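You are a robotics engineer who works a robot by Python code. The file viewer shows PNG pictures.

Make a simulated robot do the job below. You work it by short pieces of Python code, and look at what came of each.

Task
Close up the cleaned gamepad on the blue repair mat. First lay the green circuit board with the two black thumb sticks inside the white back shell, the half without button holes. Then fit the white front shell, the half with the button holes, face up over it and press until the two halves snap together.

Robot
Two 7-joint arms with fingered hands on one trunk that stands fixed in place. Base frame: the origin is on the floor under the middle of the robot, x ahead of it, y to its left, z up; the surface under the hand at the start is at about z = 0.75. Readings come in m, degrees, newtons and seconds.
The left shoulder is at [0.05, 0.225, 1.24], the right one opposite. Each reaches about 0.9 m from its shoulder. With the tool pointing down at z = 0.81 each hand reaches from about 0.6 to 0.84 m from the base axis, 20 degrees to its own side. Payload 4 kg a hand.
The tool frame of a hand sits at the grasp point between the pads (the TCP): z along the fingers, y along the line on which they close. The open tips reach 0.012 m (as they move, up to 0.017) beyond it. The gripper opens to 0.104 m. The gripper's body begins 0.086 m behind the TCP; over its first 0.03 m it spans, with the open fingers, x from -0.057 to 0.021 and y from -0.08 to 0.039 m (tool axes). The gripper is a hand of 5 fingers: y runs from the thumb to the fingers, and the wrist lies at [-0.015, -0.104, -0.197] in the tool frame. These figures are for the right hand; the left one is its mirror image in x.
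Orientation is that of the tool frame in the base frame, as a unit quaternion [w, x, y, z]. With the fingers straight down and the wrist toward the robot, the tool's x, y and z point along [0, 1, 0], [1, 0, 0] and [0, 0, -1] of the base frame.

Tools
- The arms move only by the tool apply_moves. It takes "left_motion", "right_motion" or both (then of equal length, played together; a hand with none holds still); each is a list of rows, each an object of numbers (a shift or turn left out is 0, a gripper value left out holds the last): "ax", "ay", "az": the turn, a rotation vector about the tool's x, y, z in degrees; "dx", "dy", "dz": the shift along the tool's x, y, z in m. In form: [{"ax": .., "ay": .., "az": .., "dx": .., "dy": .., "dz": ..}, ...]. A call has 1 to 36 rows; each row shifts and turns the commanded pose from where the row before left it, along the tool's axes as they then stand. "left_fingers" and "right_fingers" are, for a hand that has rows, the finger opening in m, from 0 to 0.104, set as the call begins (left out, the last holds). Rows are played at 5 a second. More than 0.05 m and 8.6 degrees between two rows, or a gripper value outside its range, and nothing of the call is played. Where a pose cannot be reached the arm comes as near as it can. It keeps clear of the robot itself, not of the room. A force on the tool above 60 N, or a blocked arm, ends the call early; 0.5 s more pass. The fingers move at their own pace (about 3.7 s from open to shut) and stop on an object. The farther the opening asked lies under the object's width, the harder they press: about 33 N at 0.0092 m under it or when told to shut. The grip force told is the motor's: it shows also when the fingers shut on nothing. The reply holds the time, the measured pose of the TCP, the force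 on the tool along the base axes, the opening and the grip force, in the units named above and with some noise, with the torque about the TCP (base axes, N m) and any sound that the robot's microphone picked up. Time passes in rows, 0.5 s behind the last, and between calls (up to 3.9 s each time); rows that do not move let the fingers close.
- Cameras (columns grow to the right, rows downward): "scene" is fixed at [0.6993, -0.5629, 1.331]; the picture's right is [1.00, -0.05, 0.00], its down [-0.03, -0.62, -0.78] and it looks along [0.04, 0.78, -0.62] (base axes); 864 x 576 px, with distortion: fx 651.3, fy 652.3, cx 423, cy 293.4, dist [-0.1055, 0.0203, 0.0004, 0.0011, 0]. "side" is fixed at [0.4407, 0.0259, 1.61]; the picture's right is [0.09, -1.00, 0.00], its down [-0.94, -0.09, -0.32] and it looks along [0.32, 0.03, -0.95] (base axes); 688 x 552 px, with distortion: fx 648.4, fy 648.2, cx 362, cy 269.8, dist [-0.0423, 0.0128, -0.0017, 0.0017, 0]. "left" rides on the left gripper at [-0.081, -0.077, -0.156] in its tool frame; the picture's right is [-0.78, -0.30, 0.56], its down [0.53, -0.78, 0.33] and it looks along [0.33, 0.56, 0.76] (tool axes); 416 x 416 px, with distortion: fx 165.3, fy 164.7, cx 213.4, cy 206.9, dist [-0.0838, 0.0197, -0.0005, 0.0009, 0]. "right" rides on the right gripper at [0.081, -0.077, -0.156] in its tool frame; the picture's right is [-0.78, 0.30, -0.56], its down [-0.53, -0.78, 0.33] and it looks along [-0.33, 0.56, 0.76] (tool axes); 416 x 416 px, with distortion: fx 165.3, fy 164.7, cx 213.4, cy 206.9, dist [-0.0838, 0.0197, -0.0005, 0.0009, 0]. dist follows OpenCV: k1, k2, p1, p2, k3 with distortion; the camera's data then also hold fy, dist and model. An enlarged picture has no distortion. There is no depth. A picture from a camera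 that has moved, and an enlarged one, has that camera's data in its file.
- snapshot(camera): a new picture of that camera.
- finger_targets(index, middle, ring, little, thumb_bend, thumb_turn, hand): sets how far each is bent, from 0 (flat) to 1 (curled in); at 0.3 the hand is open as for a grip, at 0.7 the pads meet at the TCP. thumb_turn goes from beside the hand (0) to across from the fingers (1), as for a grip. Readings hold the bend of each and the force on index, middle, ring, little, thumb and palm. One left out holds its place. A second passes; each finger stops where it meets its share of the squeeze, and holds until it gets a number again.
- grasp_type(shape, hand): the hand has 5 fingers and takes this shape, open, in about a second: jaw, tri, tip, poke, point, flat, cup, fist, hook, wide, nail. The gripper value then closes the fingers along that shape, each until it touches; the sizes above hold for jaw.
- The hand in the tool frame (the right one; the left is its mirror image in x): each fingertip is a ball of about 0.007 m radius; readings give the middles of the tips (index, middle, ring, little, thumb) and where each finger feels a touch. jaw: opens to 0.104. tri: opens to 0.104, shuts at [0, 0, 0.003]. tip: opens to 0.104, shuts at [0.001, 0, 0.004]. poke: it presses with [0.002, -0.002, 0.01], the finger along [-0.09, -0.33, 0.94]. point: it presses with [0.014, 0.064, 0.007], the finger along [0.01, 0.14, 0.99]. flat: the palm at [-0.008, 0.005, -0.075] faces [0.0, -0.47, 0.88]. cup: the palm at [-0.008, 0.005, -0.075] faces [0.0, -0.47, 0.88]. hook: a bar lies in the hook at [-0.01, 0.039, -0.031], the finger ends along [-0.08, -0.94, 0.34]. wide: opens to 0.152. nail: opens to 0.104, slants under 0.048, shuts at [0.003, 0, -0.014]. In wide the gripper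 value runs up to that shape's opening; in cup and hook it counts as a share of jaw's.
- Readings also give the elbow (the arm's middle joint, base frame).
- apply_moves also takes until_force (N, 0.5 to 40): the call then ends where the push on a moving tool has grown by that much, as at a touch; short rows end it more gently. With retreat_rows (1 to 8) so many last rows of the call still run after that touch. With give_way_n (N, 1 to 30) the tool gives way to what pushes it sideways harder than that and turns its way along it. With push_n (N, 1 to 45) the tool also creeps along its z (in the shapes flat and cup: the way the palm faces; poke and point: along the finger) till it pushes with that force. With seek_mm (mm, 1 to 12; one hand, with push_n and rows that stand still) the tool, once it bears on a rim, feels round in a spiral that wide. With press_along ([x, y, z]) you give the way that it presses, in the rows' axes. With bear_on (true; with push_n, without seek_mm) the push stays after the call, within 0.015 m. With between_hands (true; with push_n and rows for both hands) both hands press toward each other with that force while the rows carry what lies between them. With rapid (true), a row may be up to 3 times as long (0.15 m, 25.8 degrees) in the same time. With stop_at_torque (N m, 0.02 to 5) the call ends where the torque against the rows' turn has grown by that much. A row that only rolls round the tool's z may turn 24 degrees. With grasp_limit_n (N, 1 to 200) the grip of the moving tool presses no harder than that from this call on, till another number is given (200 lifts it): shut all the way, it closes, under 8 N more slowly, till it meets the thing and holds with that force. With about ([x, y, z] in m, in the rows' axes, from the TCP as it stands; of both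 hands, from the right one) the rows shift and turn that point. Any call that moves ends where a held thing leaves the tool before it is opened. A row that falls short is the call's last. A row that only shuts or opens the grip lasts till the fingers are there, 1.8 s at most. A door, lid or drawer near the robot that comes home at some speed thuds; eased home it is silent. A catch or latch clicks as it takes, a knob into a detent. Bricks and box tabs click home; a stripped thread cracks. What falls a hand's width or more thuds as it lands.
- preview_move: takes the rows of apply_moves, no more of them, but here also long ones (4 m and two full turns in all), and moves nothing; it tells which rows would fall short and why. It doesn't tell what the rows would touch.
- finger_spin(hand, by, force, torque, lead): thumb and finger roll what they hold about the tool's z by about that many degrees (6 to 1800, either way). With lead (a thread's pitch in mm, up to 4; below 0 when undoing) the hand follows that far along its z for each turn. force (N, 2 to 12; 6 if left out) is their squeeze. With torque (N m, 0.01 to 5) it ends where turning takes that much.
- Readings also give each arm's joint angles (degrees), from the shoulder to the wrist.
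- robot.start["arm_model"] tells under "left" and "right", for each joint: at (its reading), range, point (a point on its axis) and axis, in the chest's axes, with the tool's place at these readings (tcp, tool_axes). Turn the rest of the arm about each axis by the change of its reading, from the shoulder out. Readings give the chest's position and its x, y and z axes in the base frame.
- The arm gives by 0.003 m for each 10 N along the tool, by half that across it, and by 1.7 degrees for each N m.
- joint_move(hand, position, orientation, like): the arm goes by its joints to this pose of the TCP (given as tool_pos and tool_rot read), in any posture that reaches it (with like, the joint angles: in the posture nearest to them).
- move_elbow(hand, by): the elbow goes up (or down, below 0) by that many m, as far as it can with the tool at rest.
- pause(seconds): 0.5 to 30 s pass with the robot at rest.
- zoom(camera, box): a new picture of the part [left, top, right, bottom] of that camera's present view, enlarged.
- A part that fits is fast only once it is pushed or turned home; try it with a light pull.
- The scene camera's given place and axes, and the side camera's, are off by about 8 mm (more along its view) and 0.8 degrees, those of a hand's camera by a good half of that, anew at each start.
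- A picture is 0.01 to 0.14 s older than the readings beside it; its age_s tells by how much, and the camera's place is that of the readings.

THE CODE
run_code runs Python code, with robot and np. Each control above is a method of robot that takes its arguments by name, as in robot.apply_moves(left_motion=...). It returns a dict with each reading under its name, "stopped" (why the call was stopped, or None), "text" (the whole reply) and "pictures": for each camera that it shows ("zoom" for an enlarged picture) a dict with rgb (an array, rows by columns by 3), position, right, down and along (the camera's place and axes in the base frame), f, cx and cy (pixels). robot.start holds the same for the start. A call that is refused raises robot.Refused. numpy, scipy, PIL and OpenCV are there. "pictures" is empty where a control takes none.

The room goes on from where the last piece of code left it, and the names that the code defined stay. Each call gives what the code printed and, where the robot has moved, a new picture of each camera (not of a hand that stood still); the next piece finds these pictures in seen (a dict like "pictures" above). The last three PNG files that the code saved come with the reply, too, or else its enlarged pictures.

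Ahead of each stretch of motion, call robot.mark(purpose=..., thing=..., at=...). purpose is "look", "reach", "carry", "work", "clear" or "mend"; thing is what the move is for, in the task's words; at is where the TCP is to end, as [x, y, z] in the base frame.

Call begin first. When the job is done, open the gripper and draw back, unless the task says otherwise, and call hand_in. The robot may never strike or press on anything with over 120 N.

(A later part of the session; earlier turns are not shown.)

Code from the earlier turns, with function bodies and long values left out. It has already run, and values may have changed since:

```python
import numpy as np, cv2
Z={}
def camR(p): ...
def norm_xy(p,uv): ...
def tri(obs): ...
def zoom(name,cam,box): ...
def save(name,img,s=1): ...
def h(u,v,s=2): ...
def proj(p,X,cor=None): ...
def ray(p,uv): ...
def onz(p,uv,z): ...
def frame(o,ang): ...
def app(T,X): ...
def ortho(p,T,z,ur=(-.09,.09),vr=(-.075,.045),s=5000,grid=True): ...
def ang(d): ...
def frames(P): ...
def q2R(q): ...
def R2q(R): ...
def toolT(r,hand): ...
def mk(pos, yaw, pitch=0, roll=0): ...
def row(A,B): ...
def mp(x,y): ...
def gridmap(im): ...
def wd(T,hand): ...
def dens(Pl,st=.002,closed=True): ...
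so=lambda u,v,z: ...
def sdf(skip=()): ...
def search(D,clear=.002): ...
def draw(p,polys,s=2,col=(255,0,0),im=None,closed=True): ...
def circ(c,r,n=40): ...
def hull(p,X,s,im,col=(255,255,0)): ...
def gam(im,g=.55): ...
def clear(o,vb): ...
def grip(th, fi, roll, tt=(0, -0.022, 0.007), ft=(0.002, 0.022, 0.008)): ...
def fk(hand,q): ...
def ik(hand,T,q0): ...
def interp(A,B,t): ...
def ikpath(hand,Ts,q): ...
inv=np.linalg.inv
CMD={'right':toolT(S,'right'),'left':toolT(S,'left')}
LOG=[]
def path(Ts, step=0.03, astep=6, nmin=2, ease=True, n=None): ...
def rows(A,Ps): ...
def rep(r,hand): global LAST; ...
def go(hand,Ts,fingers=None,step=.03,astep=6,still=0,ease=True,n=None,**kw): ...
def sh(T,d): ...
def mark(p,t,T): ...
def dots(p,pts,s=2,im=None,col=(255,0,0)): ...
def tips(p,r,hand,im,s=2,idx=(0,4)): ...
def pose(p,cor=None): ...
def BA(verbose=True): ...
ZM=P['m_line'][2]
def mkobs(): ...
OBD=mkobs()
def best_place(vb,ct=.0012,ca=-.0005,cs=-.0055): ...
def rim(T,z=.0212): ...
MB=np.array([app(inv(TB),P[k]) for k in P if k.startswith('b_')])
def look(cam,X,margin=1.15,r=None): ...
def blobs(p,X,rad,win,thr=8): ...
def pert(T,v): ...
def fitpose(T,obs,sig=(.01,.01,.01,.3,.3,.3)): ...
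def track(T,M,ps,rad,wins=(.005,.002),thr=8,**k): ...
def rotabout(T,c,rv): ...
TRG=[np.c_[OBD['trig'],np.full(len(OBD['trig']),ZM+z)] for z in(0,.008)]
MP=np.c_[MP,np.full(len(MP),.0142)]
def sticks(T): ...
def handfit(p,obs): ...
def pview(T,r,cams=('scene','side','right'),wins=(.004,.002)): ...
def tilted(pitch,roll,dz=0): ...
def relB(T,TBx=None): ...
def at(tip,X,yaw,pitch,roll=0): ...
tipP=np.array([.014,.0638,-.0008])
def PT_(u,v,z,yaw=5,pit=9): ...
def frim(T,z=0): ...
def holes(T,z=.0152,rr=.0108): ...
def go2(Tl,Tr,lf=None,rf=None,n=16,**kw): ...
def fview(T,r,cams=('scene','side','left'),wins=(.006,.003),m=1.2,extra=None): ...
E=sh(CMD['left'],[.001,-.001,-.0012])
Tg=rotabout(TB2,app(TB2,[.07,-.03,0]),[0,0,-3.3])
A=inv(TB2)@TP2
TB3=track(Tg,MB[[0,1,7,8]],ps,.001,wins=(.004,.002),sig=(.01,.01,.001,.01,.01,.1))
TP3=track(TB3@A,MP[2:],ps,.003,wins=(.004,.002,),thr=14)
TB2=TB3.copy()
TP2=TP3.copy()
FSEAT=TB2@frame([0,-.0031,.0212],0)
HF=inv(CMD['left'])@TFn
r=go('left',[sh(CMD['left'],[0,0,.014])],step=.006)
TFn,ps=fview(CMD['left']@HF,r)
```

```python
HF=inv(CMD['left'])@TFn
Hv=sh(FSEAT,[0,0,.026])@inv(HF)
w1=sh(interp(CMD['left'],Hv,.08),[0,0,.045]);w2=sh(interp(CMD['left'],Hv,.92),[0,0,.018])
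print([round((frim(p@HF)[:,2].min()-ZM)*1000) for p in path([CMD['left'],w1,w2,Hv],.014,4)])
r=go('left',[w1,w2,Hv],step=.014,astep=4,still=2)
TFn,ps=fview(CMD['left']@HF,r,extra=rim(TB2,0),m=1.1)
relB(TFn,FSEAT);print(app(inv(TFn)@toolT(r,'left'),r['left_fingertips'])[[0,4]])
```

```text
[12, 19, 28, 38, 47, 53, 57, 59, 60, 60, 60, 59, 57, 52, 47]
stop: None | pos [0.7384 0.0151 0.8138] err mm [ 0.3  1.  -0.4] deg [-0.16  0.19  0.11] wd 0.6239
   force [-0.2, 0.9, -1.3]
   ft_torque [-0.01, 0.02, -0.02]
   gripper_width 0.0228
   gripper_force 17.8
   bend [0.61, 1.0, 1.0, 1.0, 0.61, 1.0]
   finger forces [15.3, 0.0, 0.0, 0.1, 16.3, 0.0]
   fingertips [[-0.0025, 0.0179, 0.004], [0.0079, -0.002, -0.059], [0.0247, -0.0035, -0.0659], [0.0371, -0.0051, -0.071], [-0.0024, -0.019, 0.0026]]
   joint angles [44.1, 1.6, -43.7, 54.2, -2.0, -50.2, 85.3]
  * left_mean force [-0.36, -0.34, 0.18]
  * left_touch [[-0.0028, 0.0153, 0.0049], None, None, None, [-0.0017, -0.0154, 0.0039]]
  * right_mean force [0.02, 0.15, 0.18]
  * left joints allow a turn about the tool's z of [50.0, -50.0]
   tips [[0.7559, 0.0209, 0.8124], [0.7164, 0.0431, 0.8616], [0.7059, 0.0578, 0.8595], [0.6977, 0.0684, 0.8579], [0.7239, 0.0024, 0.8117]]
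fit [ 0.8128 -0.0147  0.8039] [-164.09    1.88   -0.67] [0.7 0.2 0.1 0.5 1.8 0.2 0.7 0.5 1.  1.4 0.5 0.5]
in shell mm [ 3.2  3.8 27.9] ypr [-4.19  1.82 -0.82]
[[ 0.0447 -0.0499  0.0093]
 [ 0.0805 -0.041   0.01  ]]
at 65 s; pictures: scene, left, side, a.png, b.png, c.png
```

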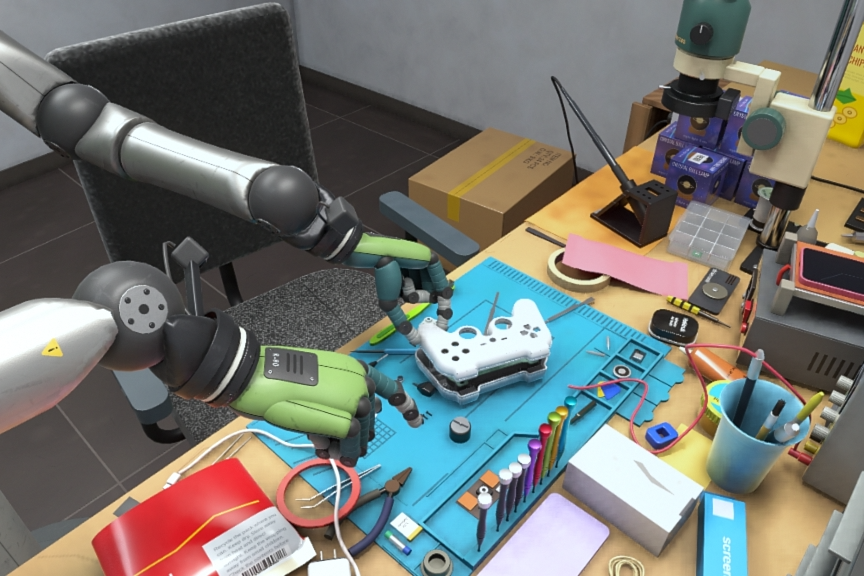

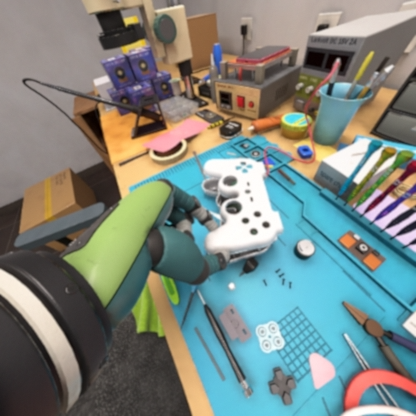

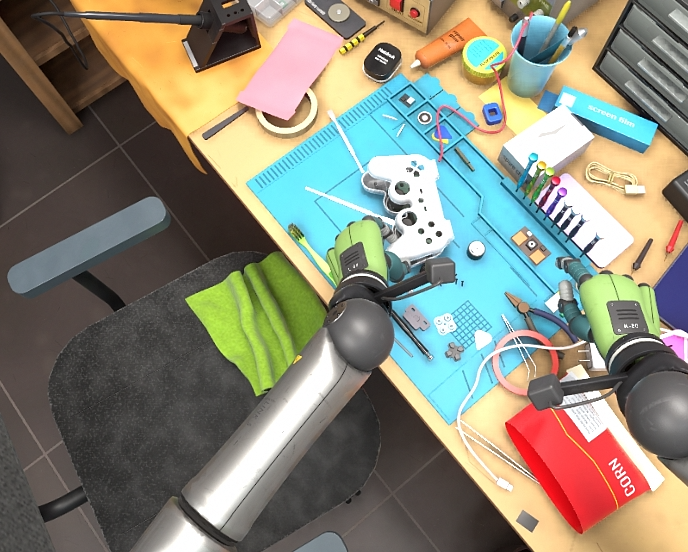

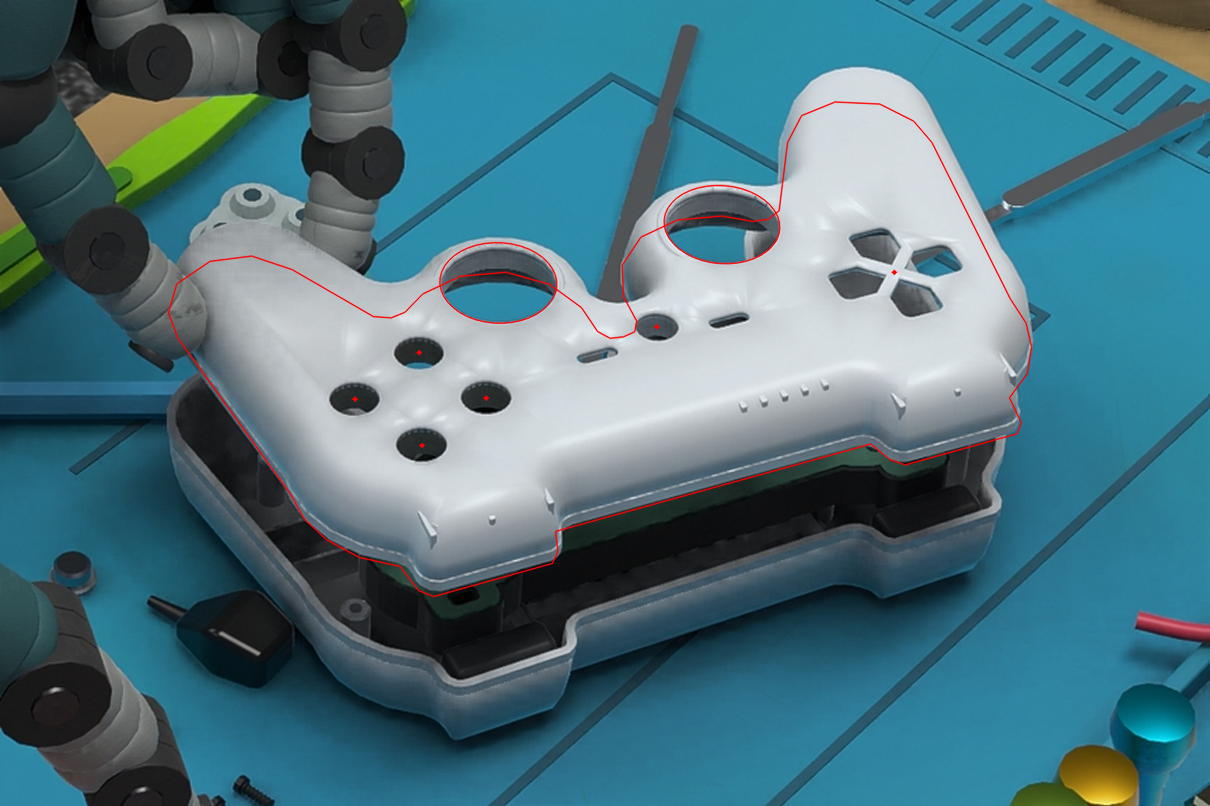

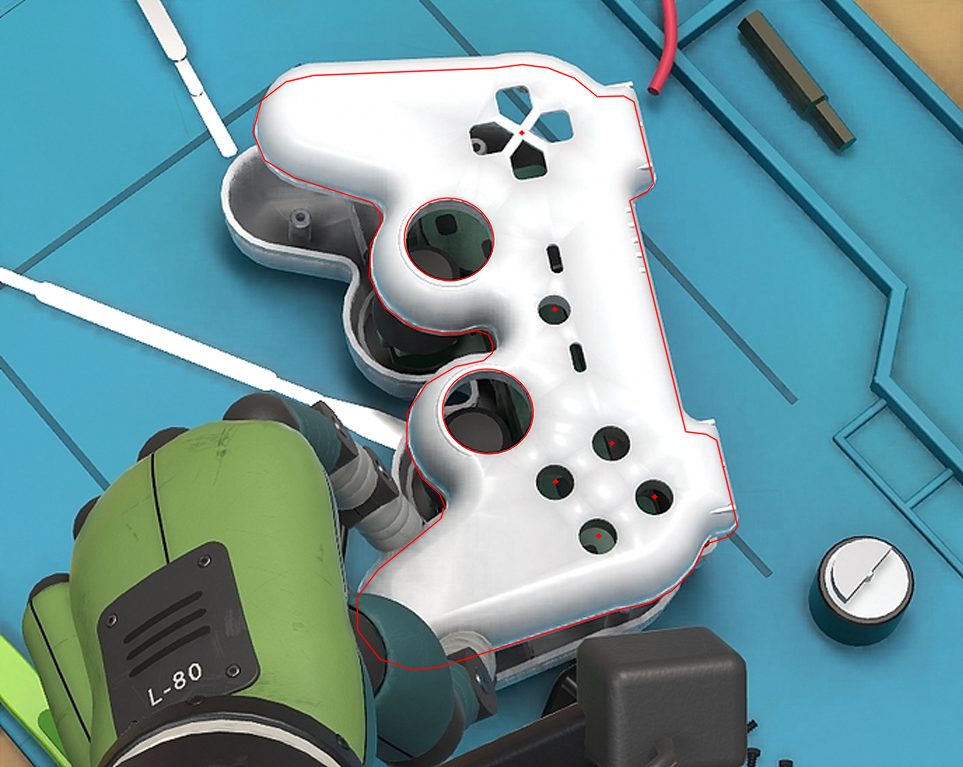

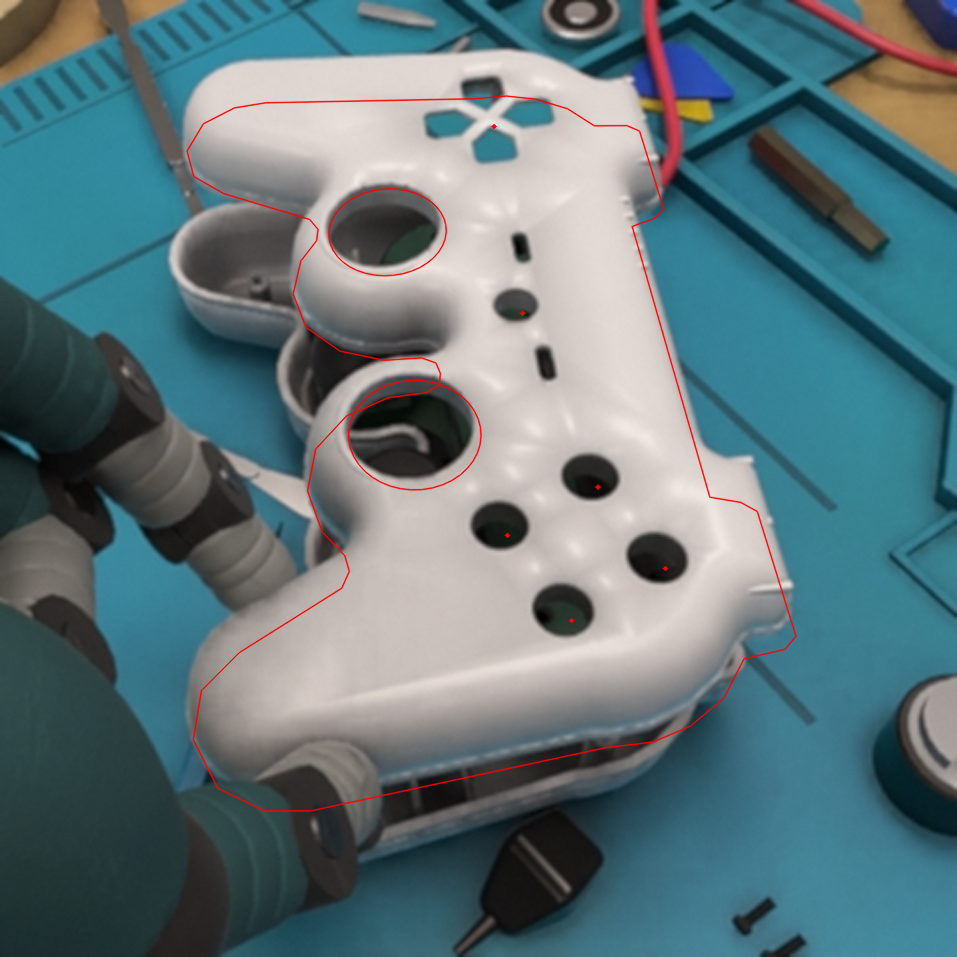

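```python
HF=inv(CMD['left'])@TFn
vv=TB2[:3,1];uu=TB2[:3,0]
AIM=sh(FSEAT,vv*.0004+uu*.0002)
r=go('left',[sh(AIM,[0,0,.025])@inv(HF),sh(AIM,[0,0,.016])@inv(HF)],step=.004,astep=1.3,still=2,until_force=3)
TFn,ps=fview(CMD['left']@HF,r,extra=rim(TB2,0),m=1.1)
relB(TFn,FSEAT);print(app(inv(TFn)@toolT(r,'left'),r['left_fingertips'])[[0,4]])
```

```text
stop: None | pos [0.7388 0.0127 0.8039] err mm [ 0.6 -0.2  0.2] deg [ 0.22 -0.29 -0.34] wd 0.6311
   force [0.4, 1.5, -0.4]
   ft_torque [-0.04, 0.01, 0.03]
   gripper_width 0.0228
   gripper_force 17.6
   bend [0.61, 1.0, 1.0, 1.0, 0.61, 1.0]
   finger forces [15.3, 0.0, 0.0, 0.0, 16.3, 0.1]
   fingertips [[-0.0025, 0.0179, 0.004], [0.0079, -0.002, -0.059], [0.0247, -0.0035, -0.0659], [0.0371, -0.0051, -0.071], [-0.0024, -0.019, 0.0026]]
   joint angles [44.1, -0.4, -42.8, 51.4, -4.8, -51.1, 89.5]
  * left_mean force [-0.01, -0.24, -0.24]
  * left_touch [[-0.0035, 0.0143, 0.0053], None, None, None, [-0.0018, -0.0148, 0.0037]]
  * right_mean force [0.13, 0.39, 0.37]
  * left joints allow a turn about the tool's z of [60.0, -40.0]
   tips [[0.7559, 0.0196, 0.8021], [0.7158, 0.04, 0.8516], [0.7043, 0.054, 0.8494], [0.6954, 0.064, 0.8478], [0.7252, -0.0009, 0.8023]]
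fit [ 0.8141 -0.0121  0.7929] [-160.15    0.43    0.49] [1.1 0.1 0.2 0.3 1.6 0.5 0.7 0.1 1.1 0.8 0.8 0.7]
in shell mm [ 1.1  1.7 16.9] ypr [-0.25  0.38  0.34]
[[ 0.0439 -0.0495  0.0099]
 [ 0.0798 -0.0406  0.0104]]
at 67 s; pictures: scene, left, side, a.png, b.png, c.png
```

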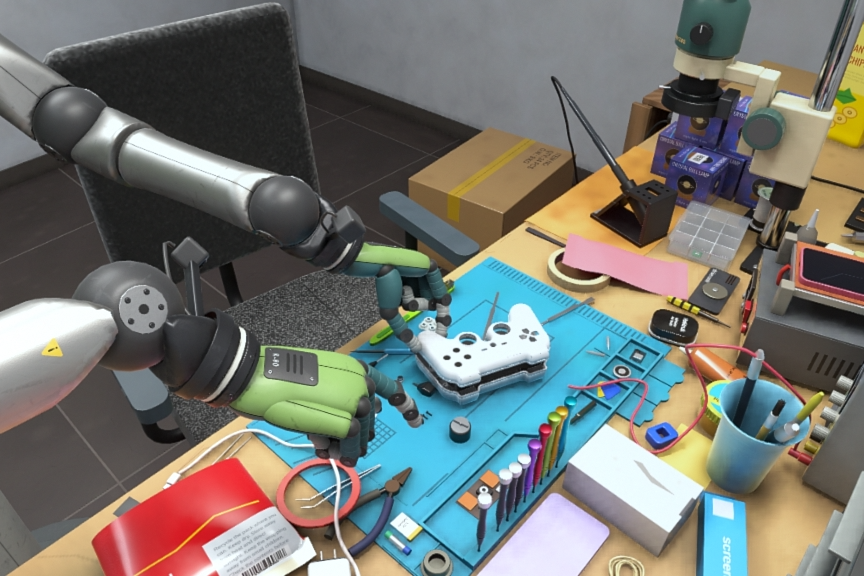

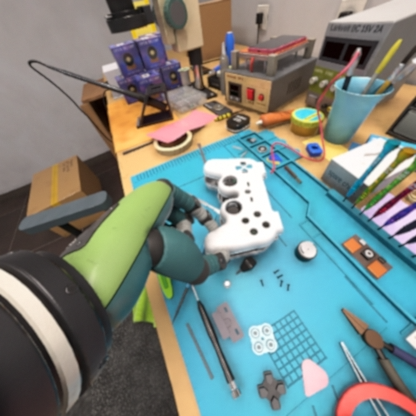

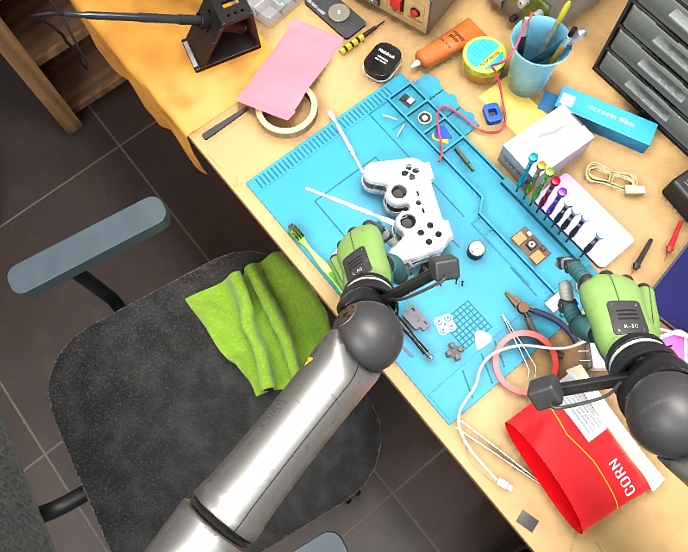

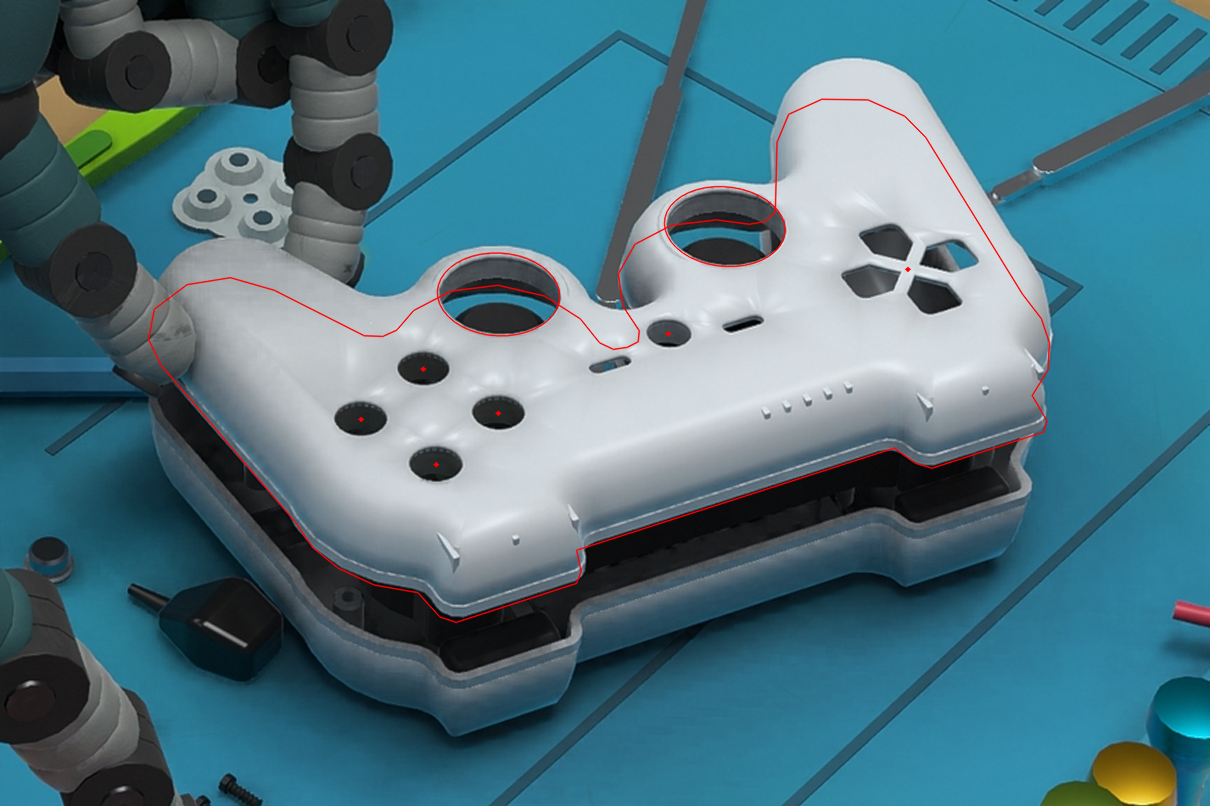

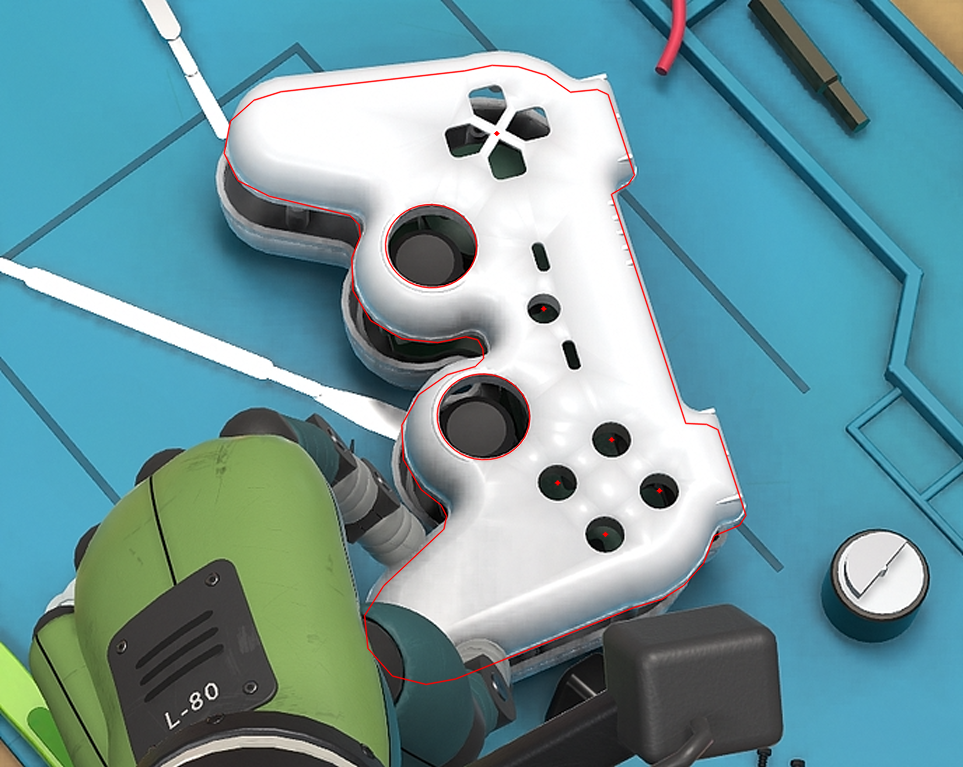

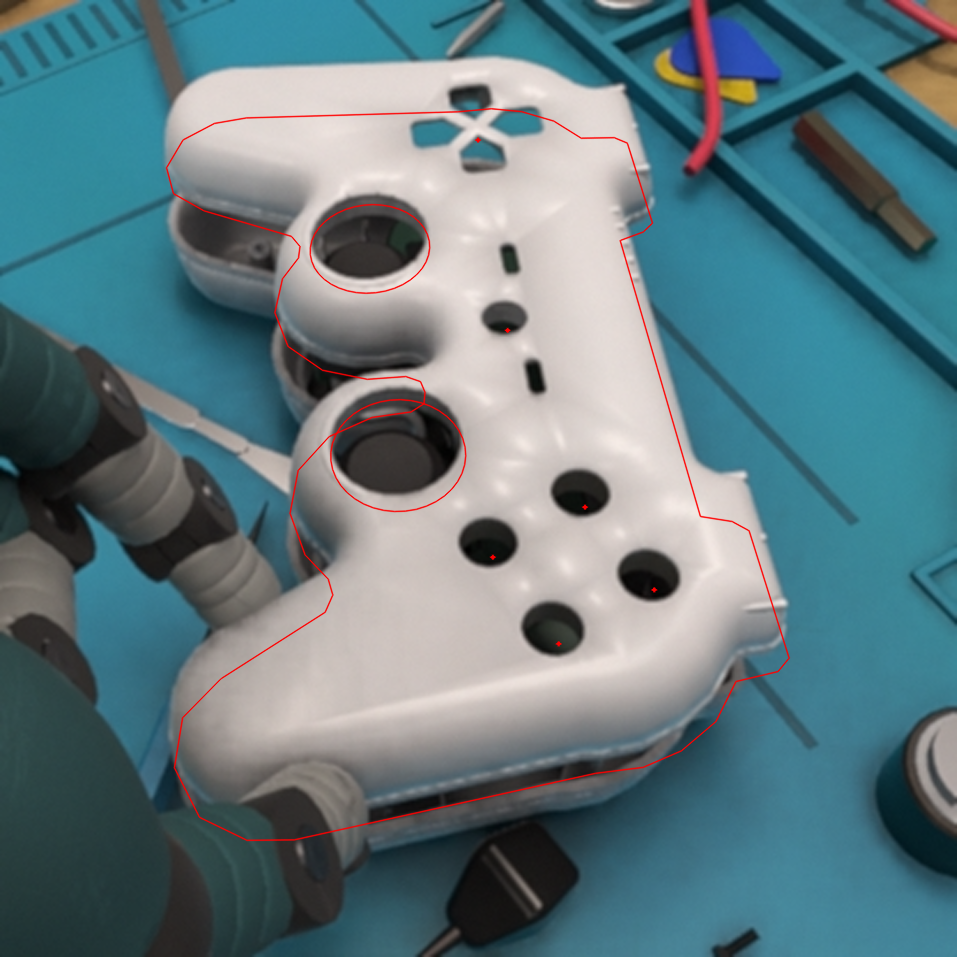

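```python
HF=inv(CMD['left'])@TFn
AIM=sh(FSEAT,vv*.0003+uu*.0002)
r=go('left',[sh(AIM,[0,0,.0145])@inv(HF),sh(AIM,[0,0,.0055])@inv(HF)],step=.003,astep=1.3,still=1,until_force=3)
TFn,ps=fview(CMD['left']@HF,r,extra=rim(TB2,0),m=1.1)
relB(TFn,FSEAT);print(app(inv(TFn)@toolT(r,'left'),r['left_fingertips'])[[0,4]])
save('a',draw(ps[0],[frim(TFn),rim(TB2)]+holes(TFn)+sticks(TP2),1.4))
```

```text
stop: None | pos [0.7389 0.015  0.7934] err mm [0.3 0.8 0.4] deg [-0.   -0.28 -0.  ] wd 0.6359
   force [0.2, 0.8, -0.3]
   ft_torque [-0.02, 0.02, 0.0]
   gripper_width 0.0228
   gripper_force 18.3
   bend [0.61, 1.0, 1.0, 1.0, 0.61, 1.0]
   finger forces [15.3, 0.0, 0.0, 0.0, 16.2, 0.1]
   fingertips [[-0.0025, 0.0179, 0.004], [0.0079, -0.002, -0.059], [0.0247, -0.0035, -0.0659], [0.0371, -0.0051, -0.071], [-0.0024, -0.019, 0.0026]]
   joint angles [44.4, -1.2, -42.6, 48.5, -5.3, -49.7, 90.0]
  * left_touch [[-0.0031, 0.0146, 0.0053], None, None, None, [-0.0017, -0.0143, 0.0041]]
  * left joints allow a turn about the tool's z of [90.0, -40.0]
   tips [[0.7559, 0.0221, 0.7914], [0.7161, 0.0421, 0.8413], [0.7044, 0.056, 0.8392], [0.6954, 0.0659, 0.8377], [0.7254, 0.0013, 0.7919]]
fit [ 0.8156 -0.0101  0.7814] [-159.76    0.11    0.4 ] [0.8 0.2 0.1 0.4 1.3 0.2 0.7 0.2 0.6 0.8 1.3 0.7]
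in shell mm [-1.   0.3  5.4] ypr [0.14 0.06 0.25]
[[ 0.0449 -0.0507  0.0105]
 [ 0.0807 -0.0418  0.011 ]]
at 68 s; pictures: scene, left, side, b.png, c.png, a.png
```

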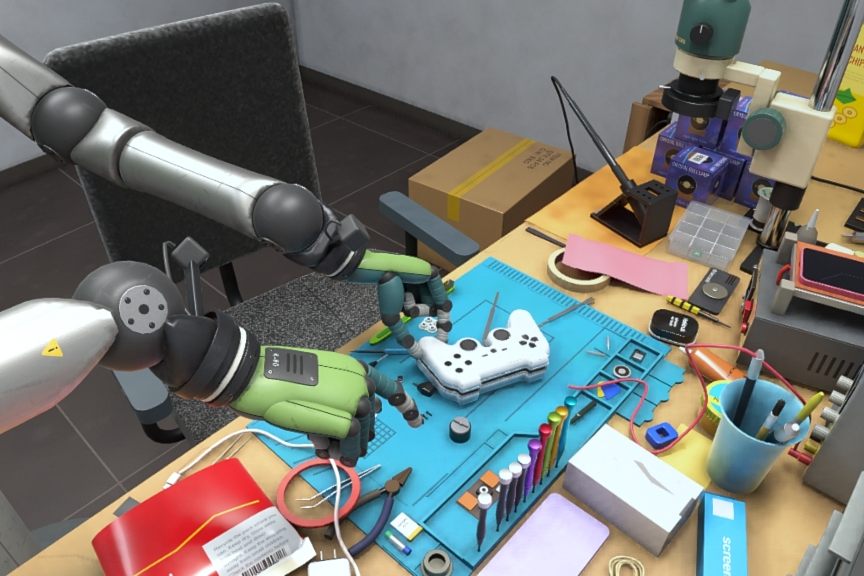

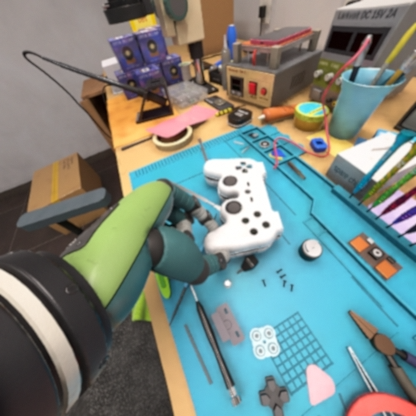

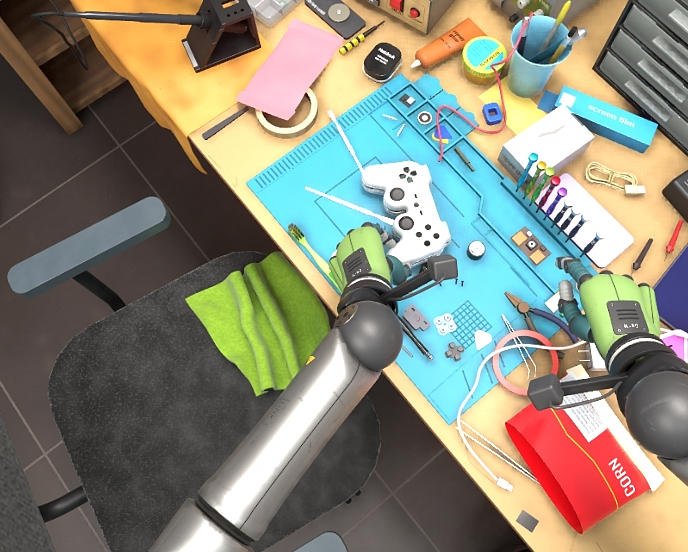

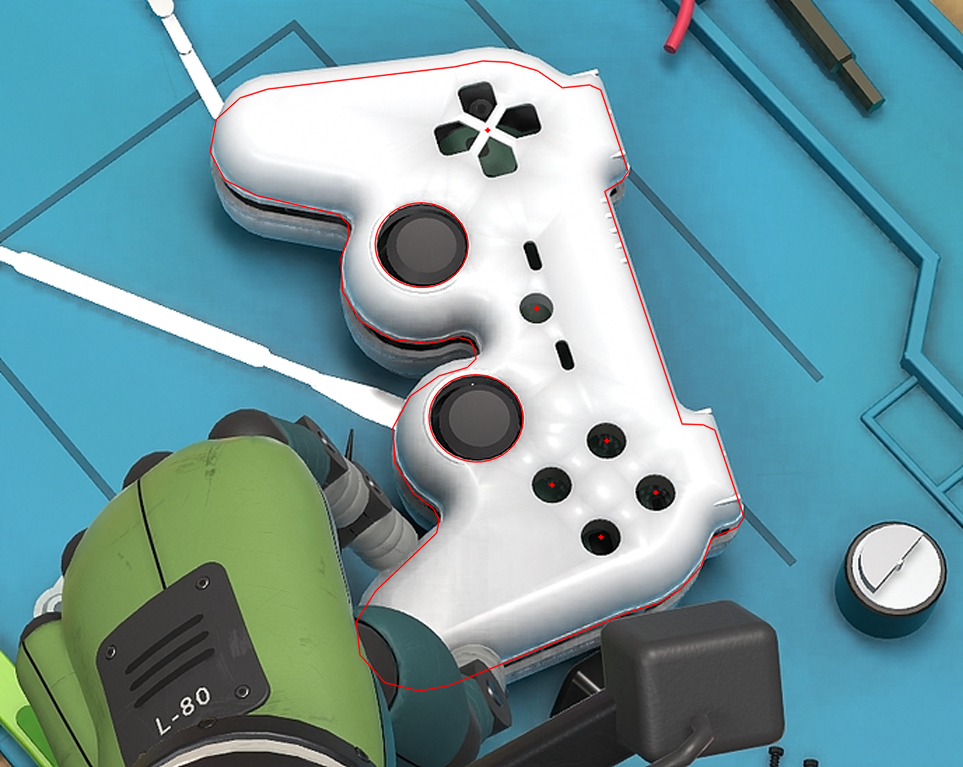

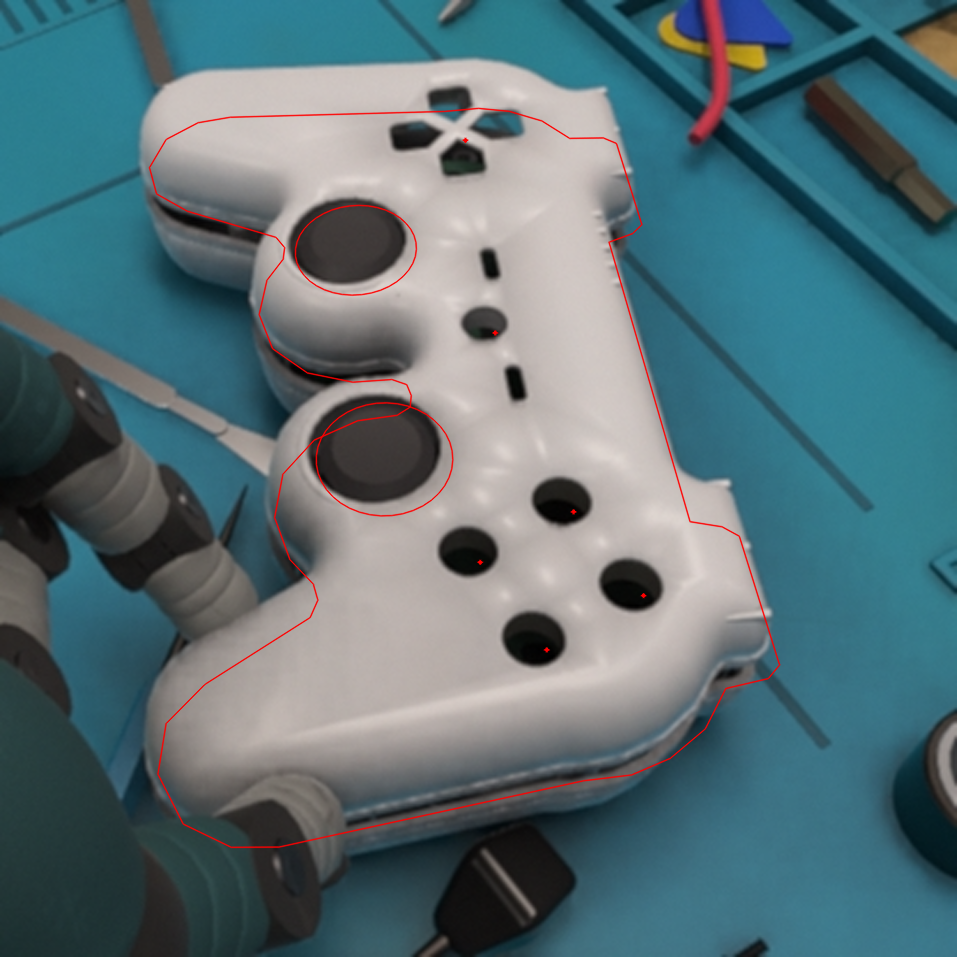

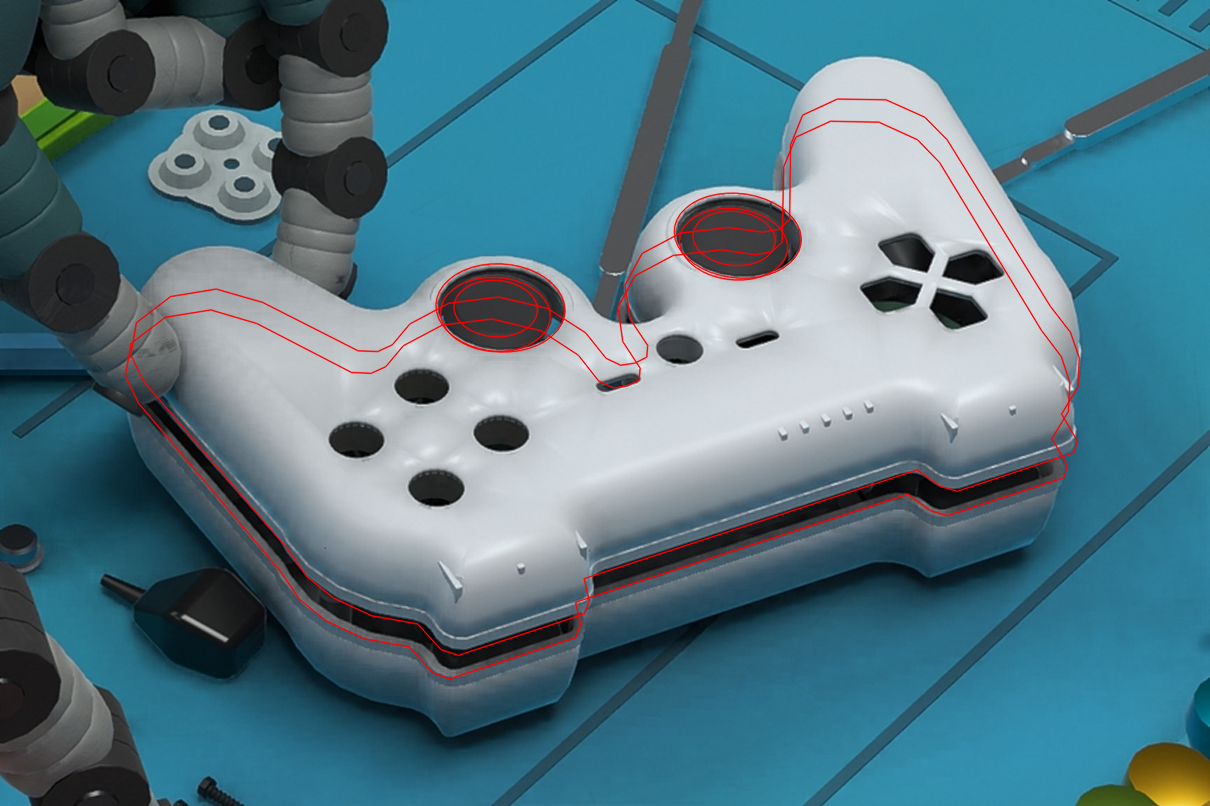

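```python
HF=inv(CMD['left'])@TFn
C0=CMD['left'].copy();d=uu*.0007-vv*.0003
r=go('left',[sh(C0,d+[0,0,-.002]),sh(C0,d+[0,0,-.0068])],step=.0015,still=2,until_force=3)
print([x for x in r['text'].split('\n') if not x.startswith(('left_','right_','chest'))])
TFn,ps=fview(CMD['left']@HF,r,extra=rim(TB2,0),m=1.1)
relB(TFn,FSEAT);print(app(inv(TFn)@toolT(r,'left'),r['left_fingertips'])[[0,4]])
save('a',draw(ps[0],[],1.5));save('b',draw(ps[1],[],1.5))
p=look('right',np.vstack([rim(TB2,0),rim(TB2,.04)]),1.05);save('c',draw(p,[],2.5))
```

```text
stop: stopped in row 8 (left hand): the force on the tool changed by as much as was asked; the commanded pose now lies on the row's line, as far along as the tool got | pos [0.7382 0.0154 0.7866] err mm [0.4 1.2 0.4] deg [ 0.09 -0.33  0.02] wd 0.6383
   force [0.3, 0.1, 1.5]
   ft_torque [0.04, 0.0, 0.0]
   gripper_width 0.0228
   gripper_force 17.7
   bend [0.61, 1.0, 1.0, 1.0, 0.61, 1.0]
   finger forces [15.6, 0.0, 0.0, 0.1, 16.2, 0.1]
   fingertips [[-0.0025, 0.0179, 0.004], [0.0079, -0.002, -0.059], [0.0247, -0.0035, -0.0659], [0.0371, -0.0051, -0.071], [-0.0013, -0.0195, 0.0036]]
   joint angles [44.2, -1.4, -42.6, 47.7, -5.8, -48.9, 90.4]
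  * left_touch [[-0.0034, 0.0148, 0.0049], None, None, None, [-0.0022, -0.0149, 0.0035]]
  * left joints allow a turn about the tool's z of [90.0, -40.0]
  * stopped in row 8 (left hand) the force on the tool changed by as much as was asked; the commanded pose now lies on the row's line, as far along as the tool got
   tips [[0.7552, 0.0225, 0.7847], [0.7153, 0.0424, 0.8345], [0.7036, 0.0563, 0.8324], [0.6946, 0.0662, 0.8309], [0.724, 0.0018, 0.7837]]
['time_s: 70.5', "left joints allow a turn about the tool's z of: [90.0, -40.0]", "stopped in row 8 (left hand): the force on the tool changed by as much as was asked; the commanded pose now lies on the row's line, as far along as the tool got"]
fit [ 0.815 -0.01   0.778] [-159.57    1.19    0.9 ] [0.4 0.7 0.6 0.7 1.5 0.5 0.4 0.2 0.4 1.1 1.1 0.5]
in shell mm [-0.4 -0.   1.9] ypr [0.33 1.14 0.75]
[[ 0.0446 -0.0511  0.0084]
 [ 0.081  -0.0426  0.0081]]
at 70 s; pictures: scene, left, side, a.png, b.png, c.png
```

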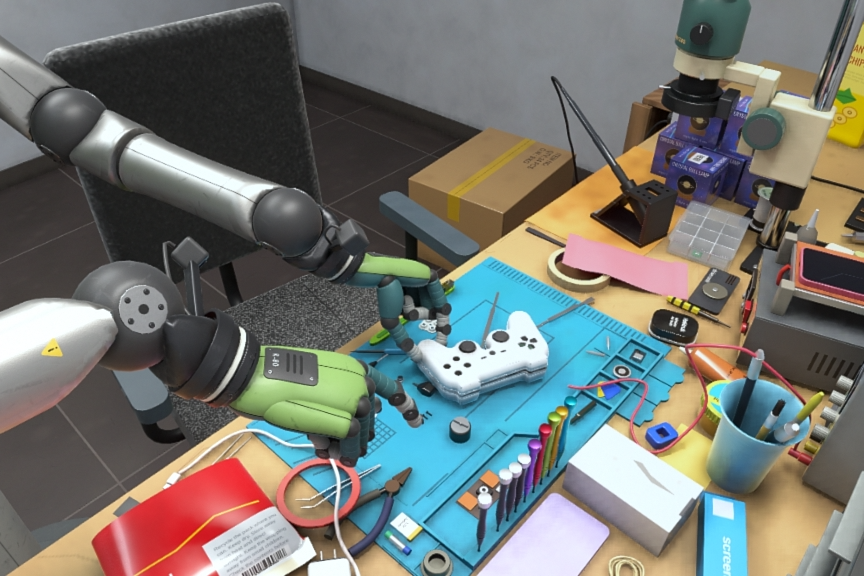

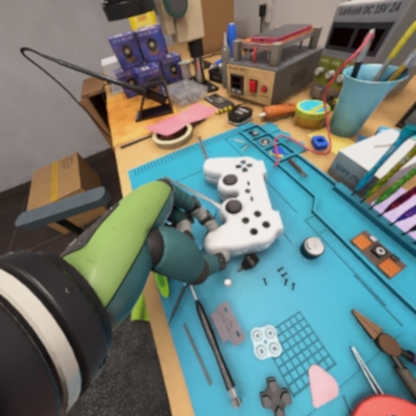

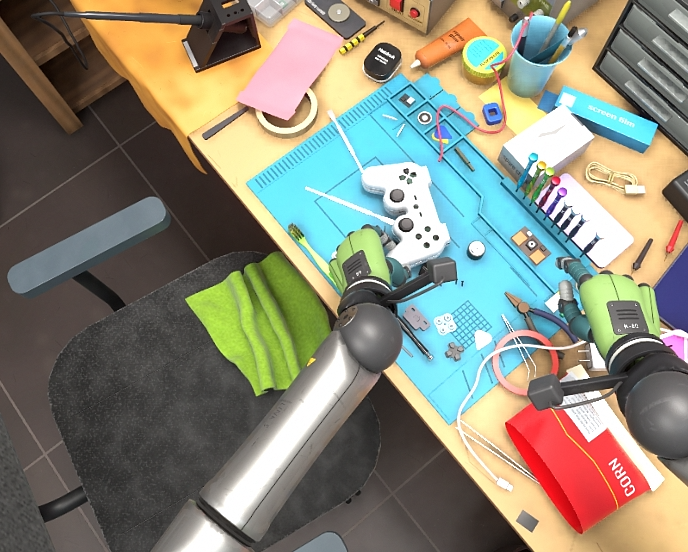

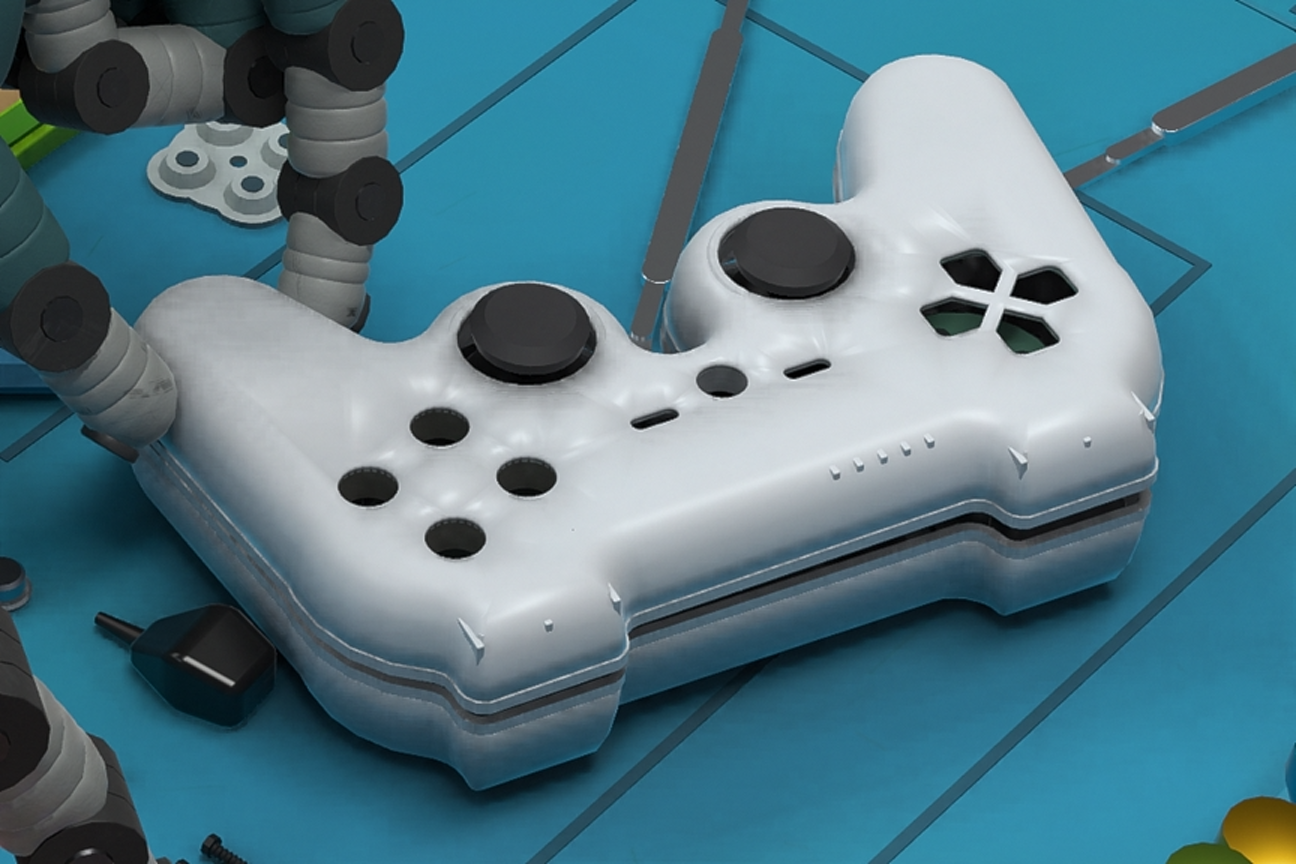

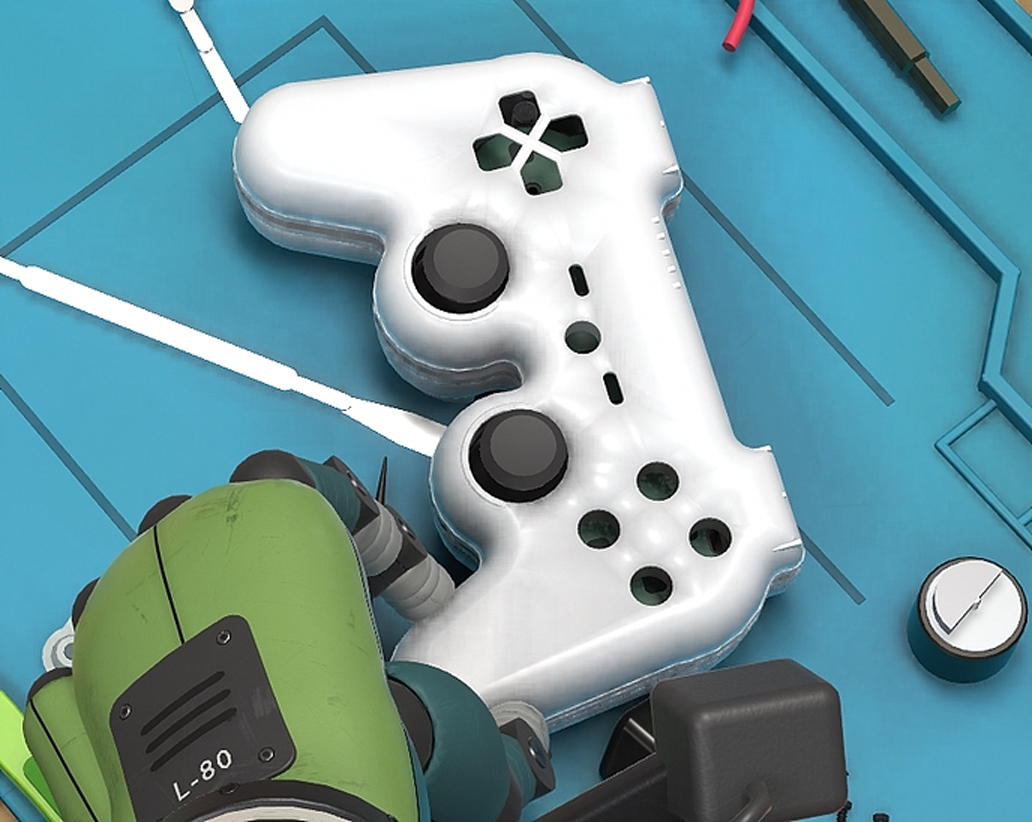

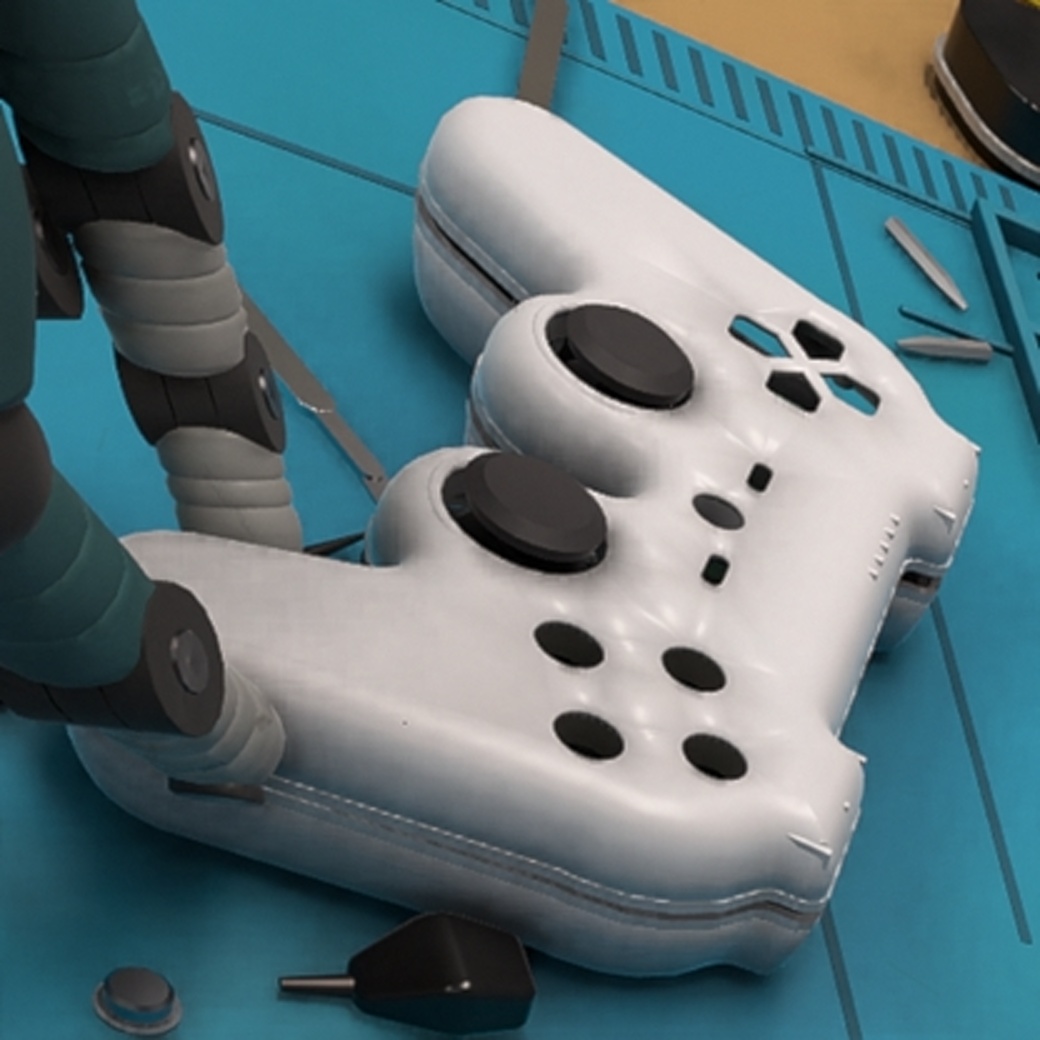

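```python
GL=CMD['left'].copy();HFL=inv(GL)@TFn
LS=sh(GL,[-.04,.165,.075])
mark('clear','white front shell',LS)
r=go('left',[],fingers=.04,still=2)
TFn,ps=fview(sh(FSEAT,[0,0,.002]),r,extra=rim(TB2,0),m=1.1);relB(TFn,FSEAT)
PR=at(tipP,app(FSEAT,[0,0,.0153+.002+.007+.008]),8,1.5);print(wd(PR,'right'),wd(sh(PR,[0,0,-.022]),'right'))
```

```text
stop: None | pos [0.7383 0.0153 0.7863] err mm [ 0.1 -0.1 -0.3] deg [-0.05  0.15 -0.04] wd 0.6387
   force [0.5, -0.7, -0.3]
   ft_torque [0.02, -0.03, -0.03]
   gripper_width 0.0385
   gripper_force 0.1
   bend [0.54, 0.93, 0.95, 0.97, 0.55, 1.0]
   finger forces [0.0, 0.0, 0.0, 0.0, 0.1, 0.0]
   fingertips [[-0.0004, 0.0274, 0.0046], [0.009, -0.0027, -0.0479], [0.025, -0.0067, -0.0563], [0.0373, -0.008, -0.0628], [-0.0003, -0.0284, 0.0027]]
   joint angles [44.2, -1.5, -42.6, 47.6, -5.8, -48.9, 90.4]
  * left_mean force [-0.08, 0.06, 0.43]
  * right_mean force [0.0, 0.01, -0.07]
  * left joints allow a turn about the tool's z of [90.0, -40.0]
   tips [[0.7622, 0.0291, 0.7829], [0.7177, 0.0385, 0.824], [0.7039, 0.0509, 0.8236], [0.6948, 0.0615, 0.8233], [0.7161, -0.0024, 0.7836]]
fit [ 0.8151 -0.01    0.7764] [-159.55   -0.15   -0.39] [0.3 0.6 0.6 0.8 1.3 0.4 0.3 0.3 0.4 1.  0.4 0.7]
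in shell mm [-0.5  0.   0.4] ypr [ 0.35 -0.19 -0.54]
0.6635261982488595 0.6718051184192311
at 72 s; pictures: scene, left, side, a.png, b.png, c.png
```

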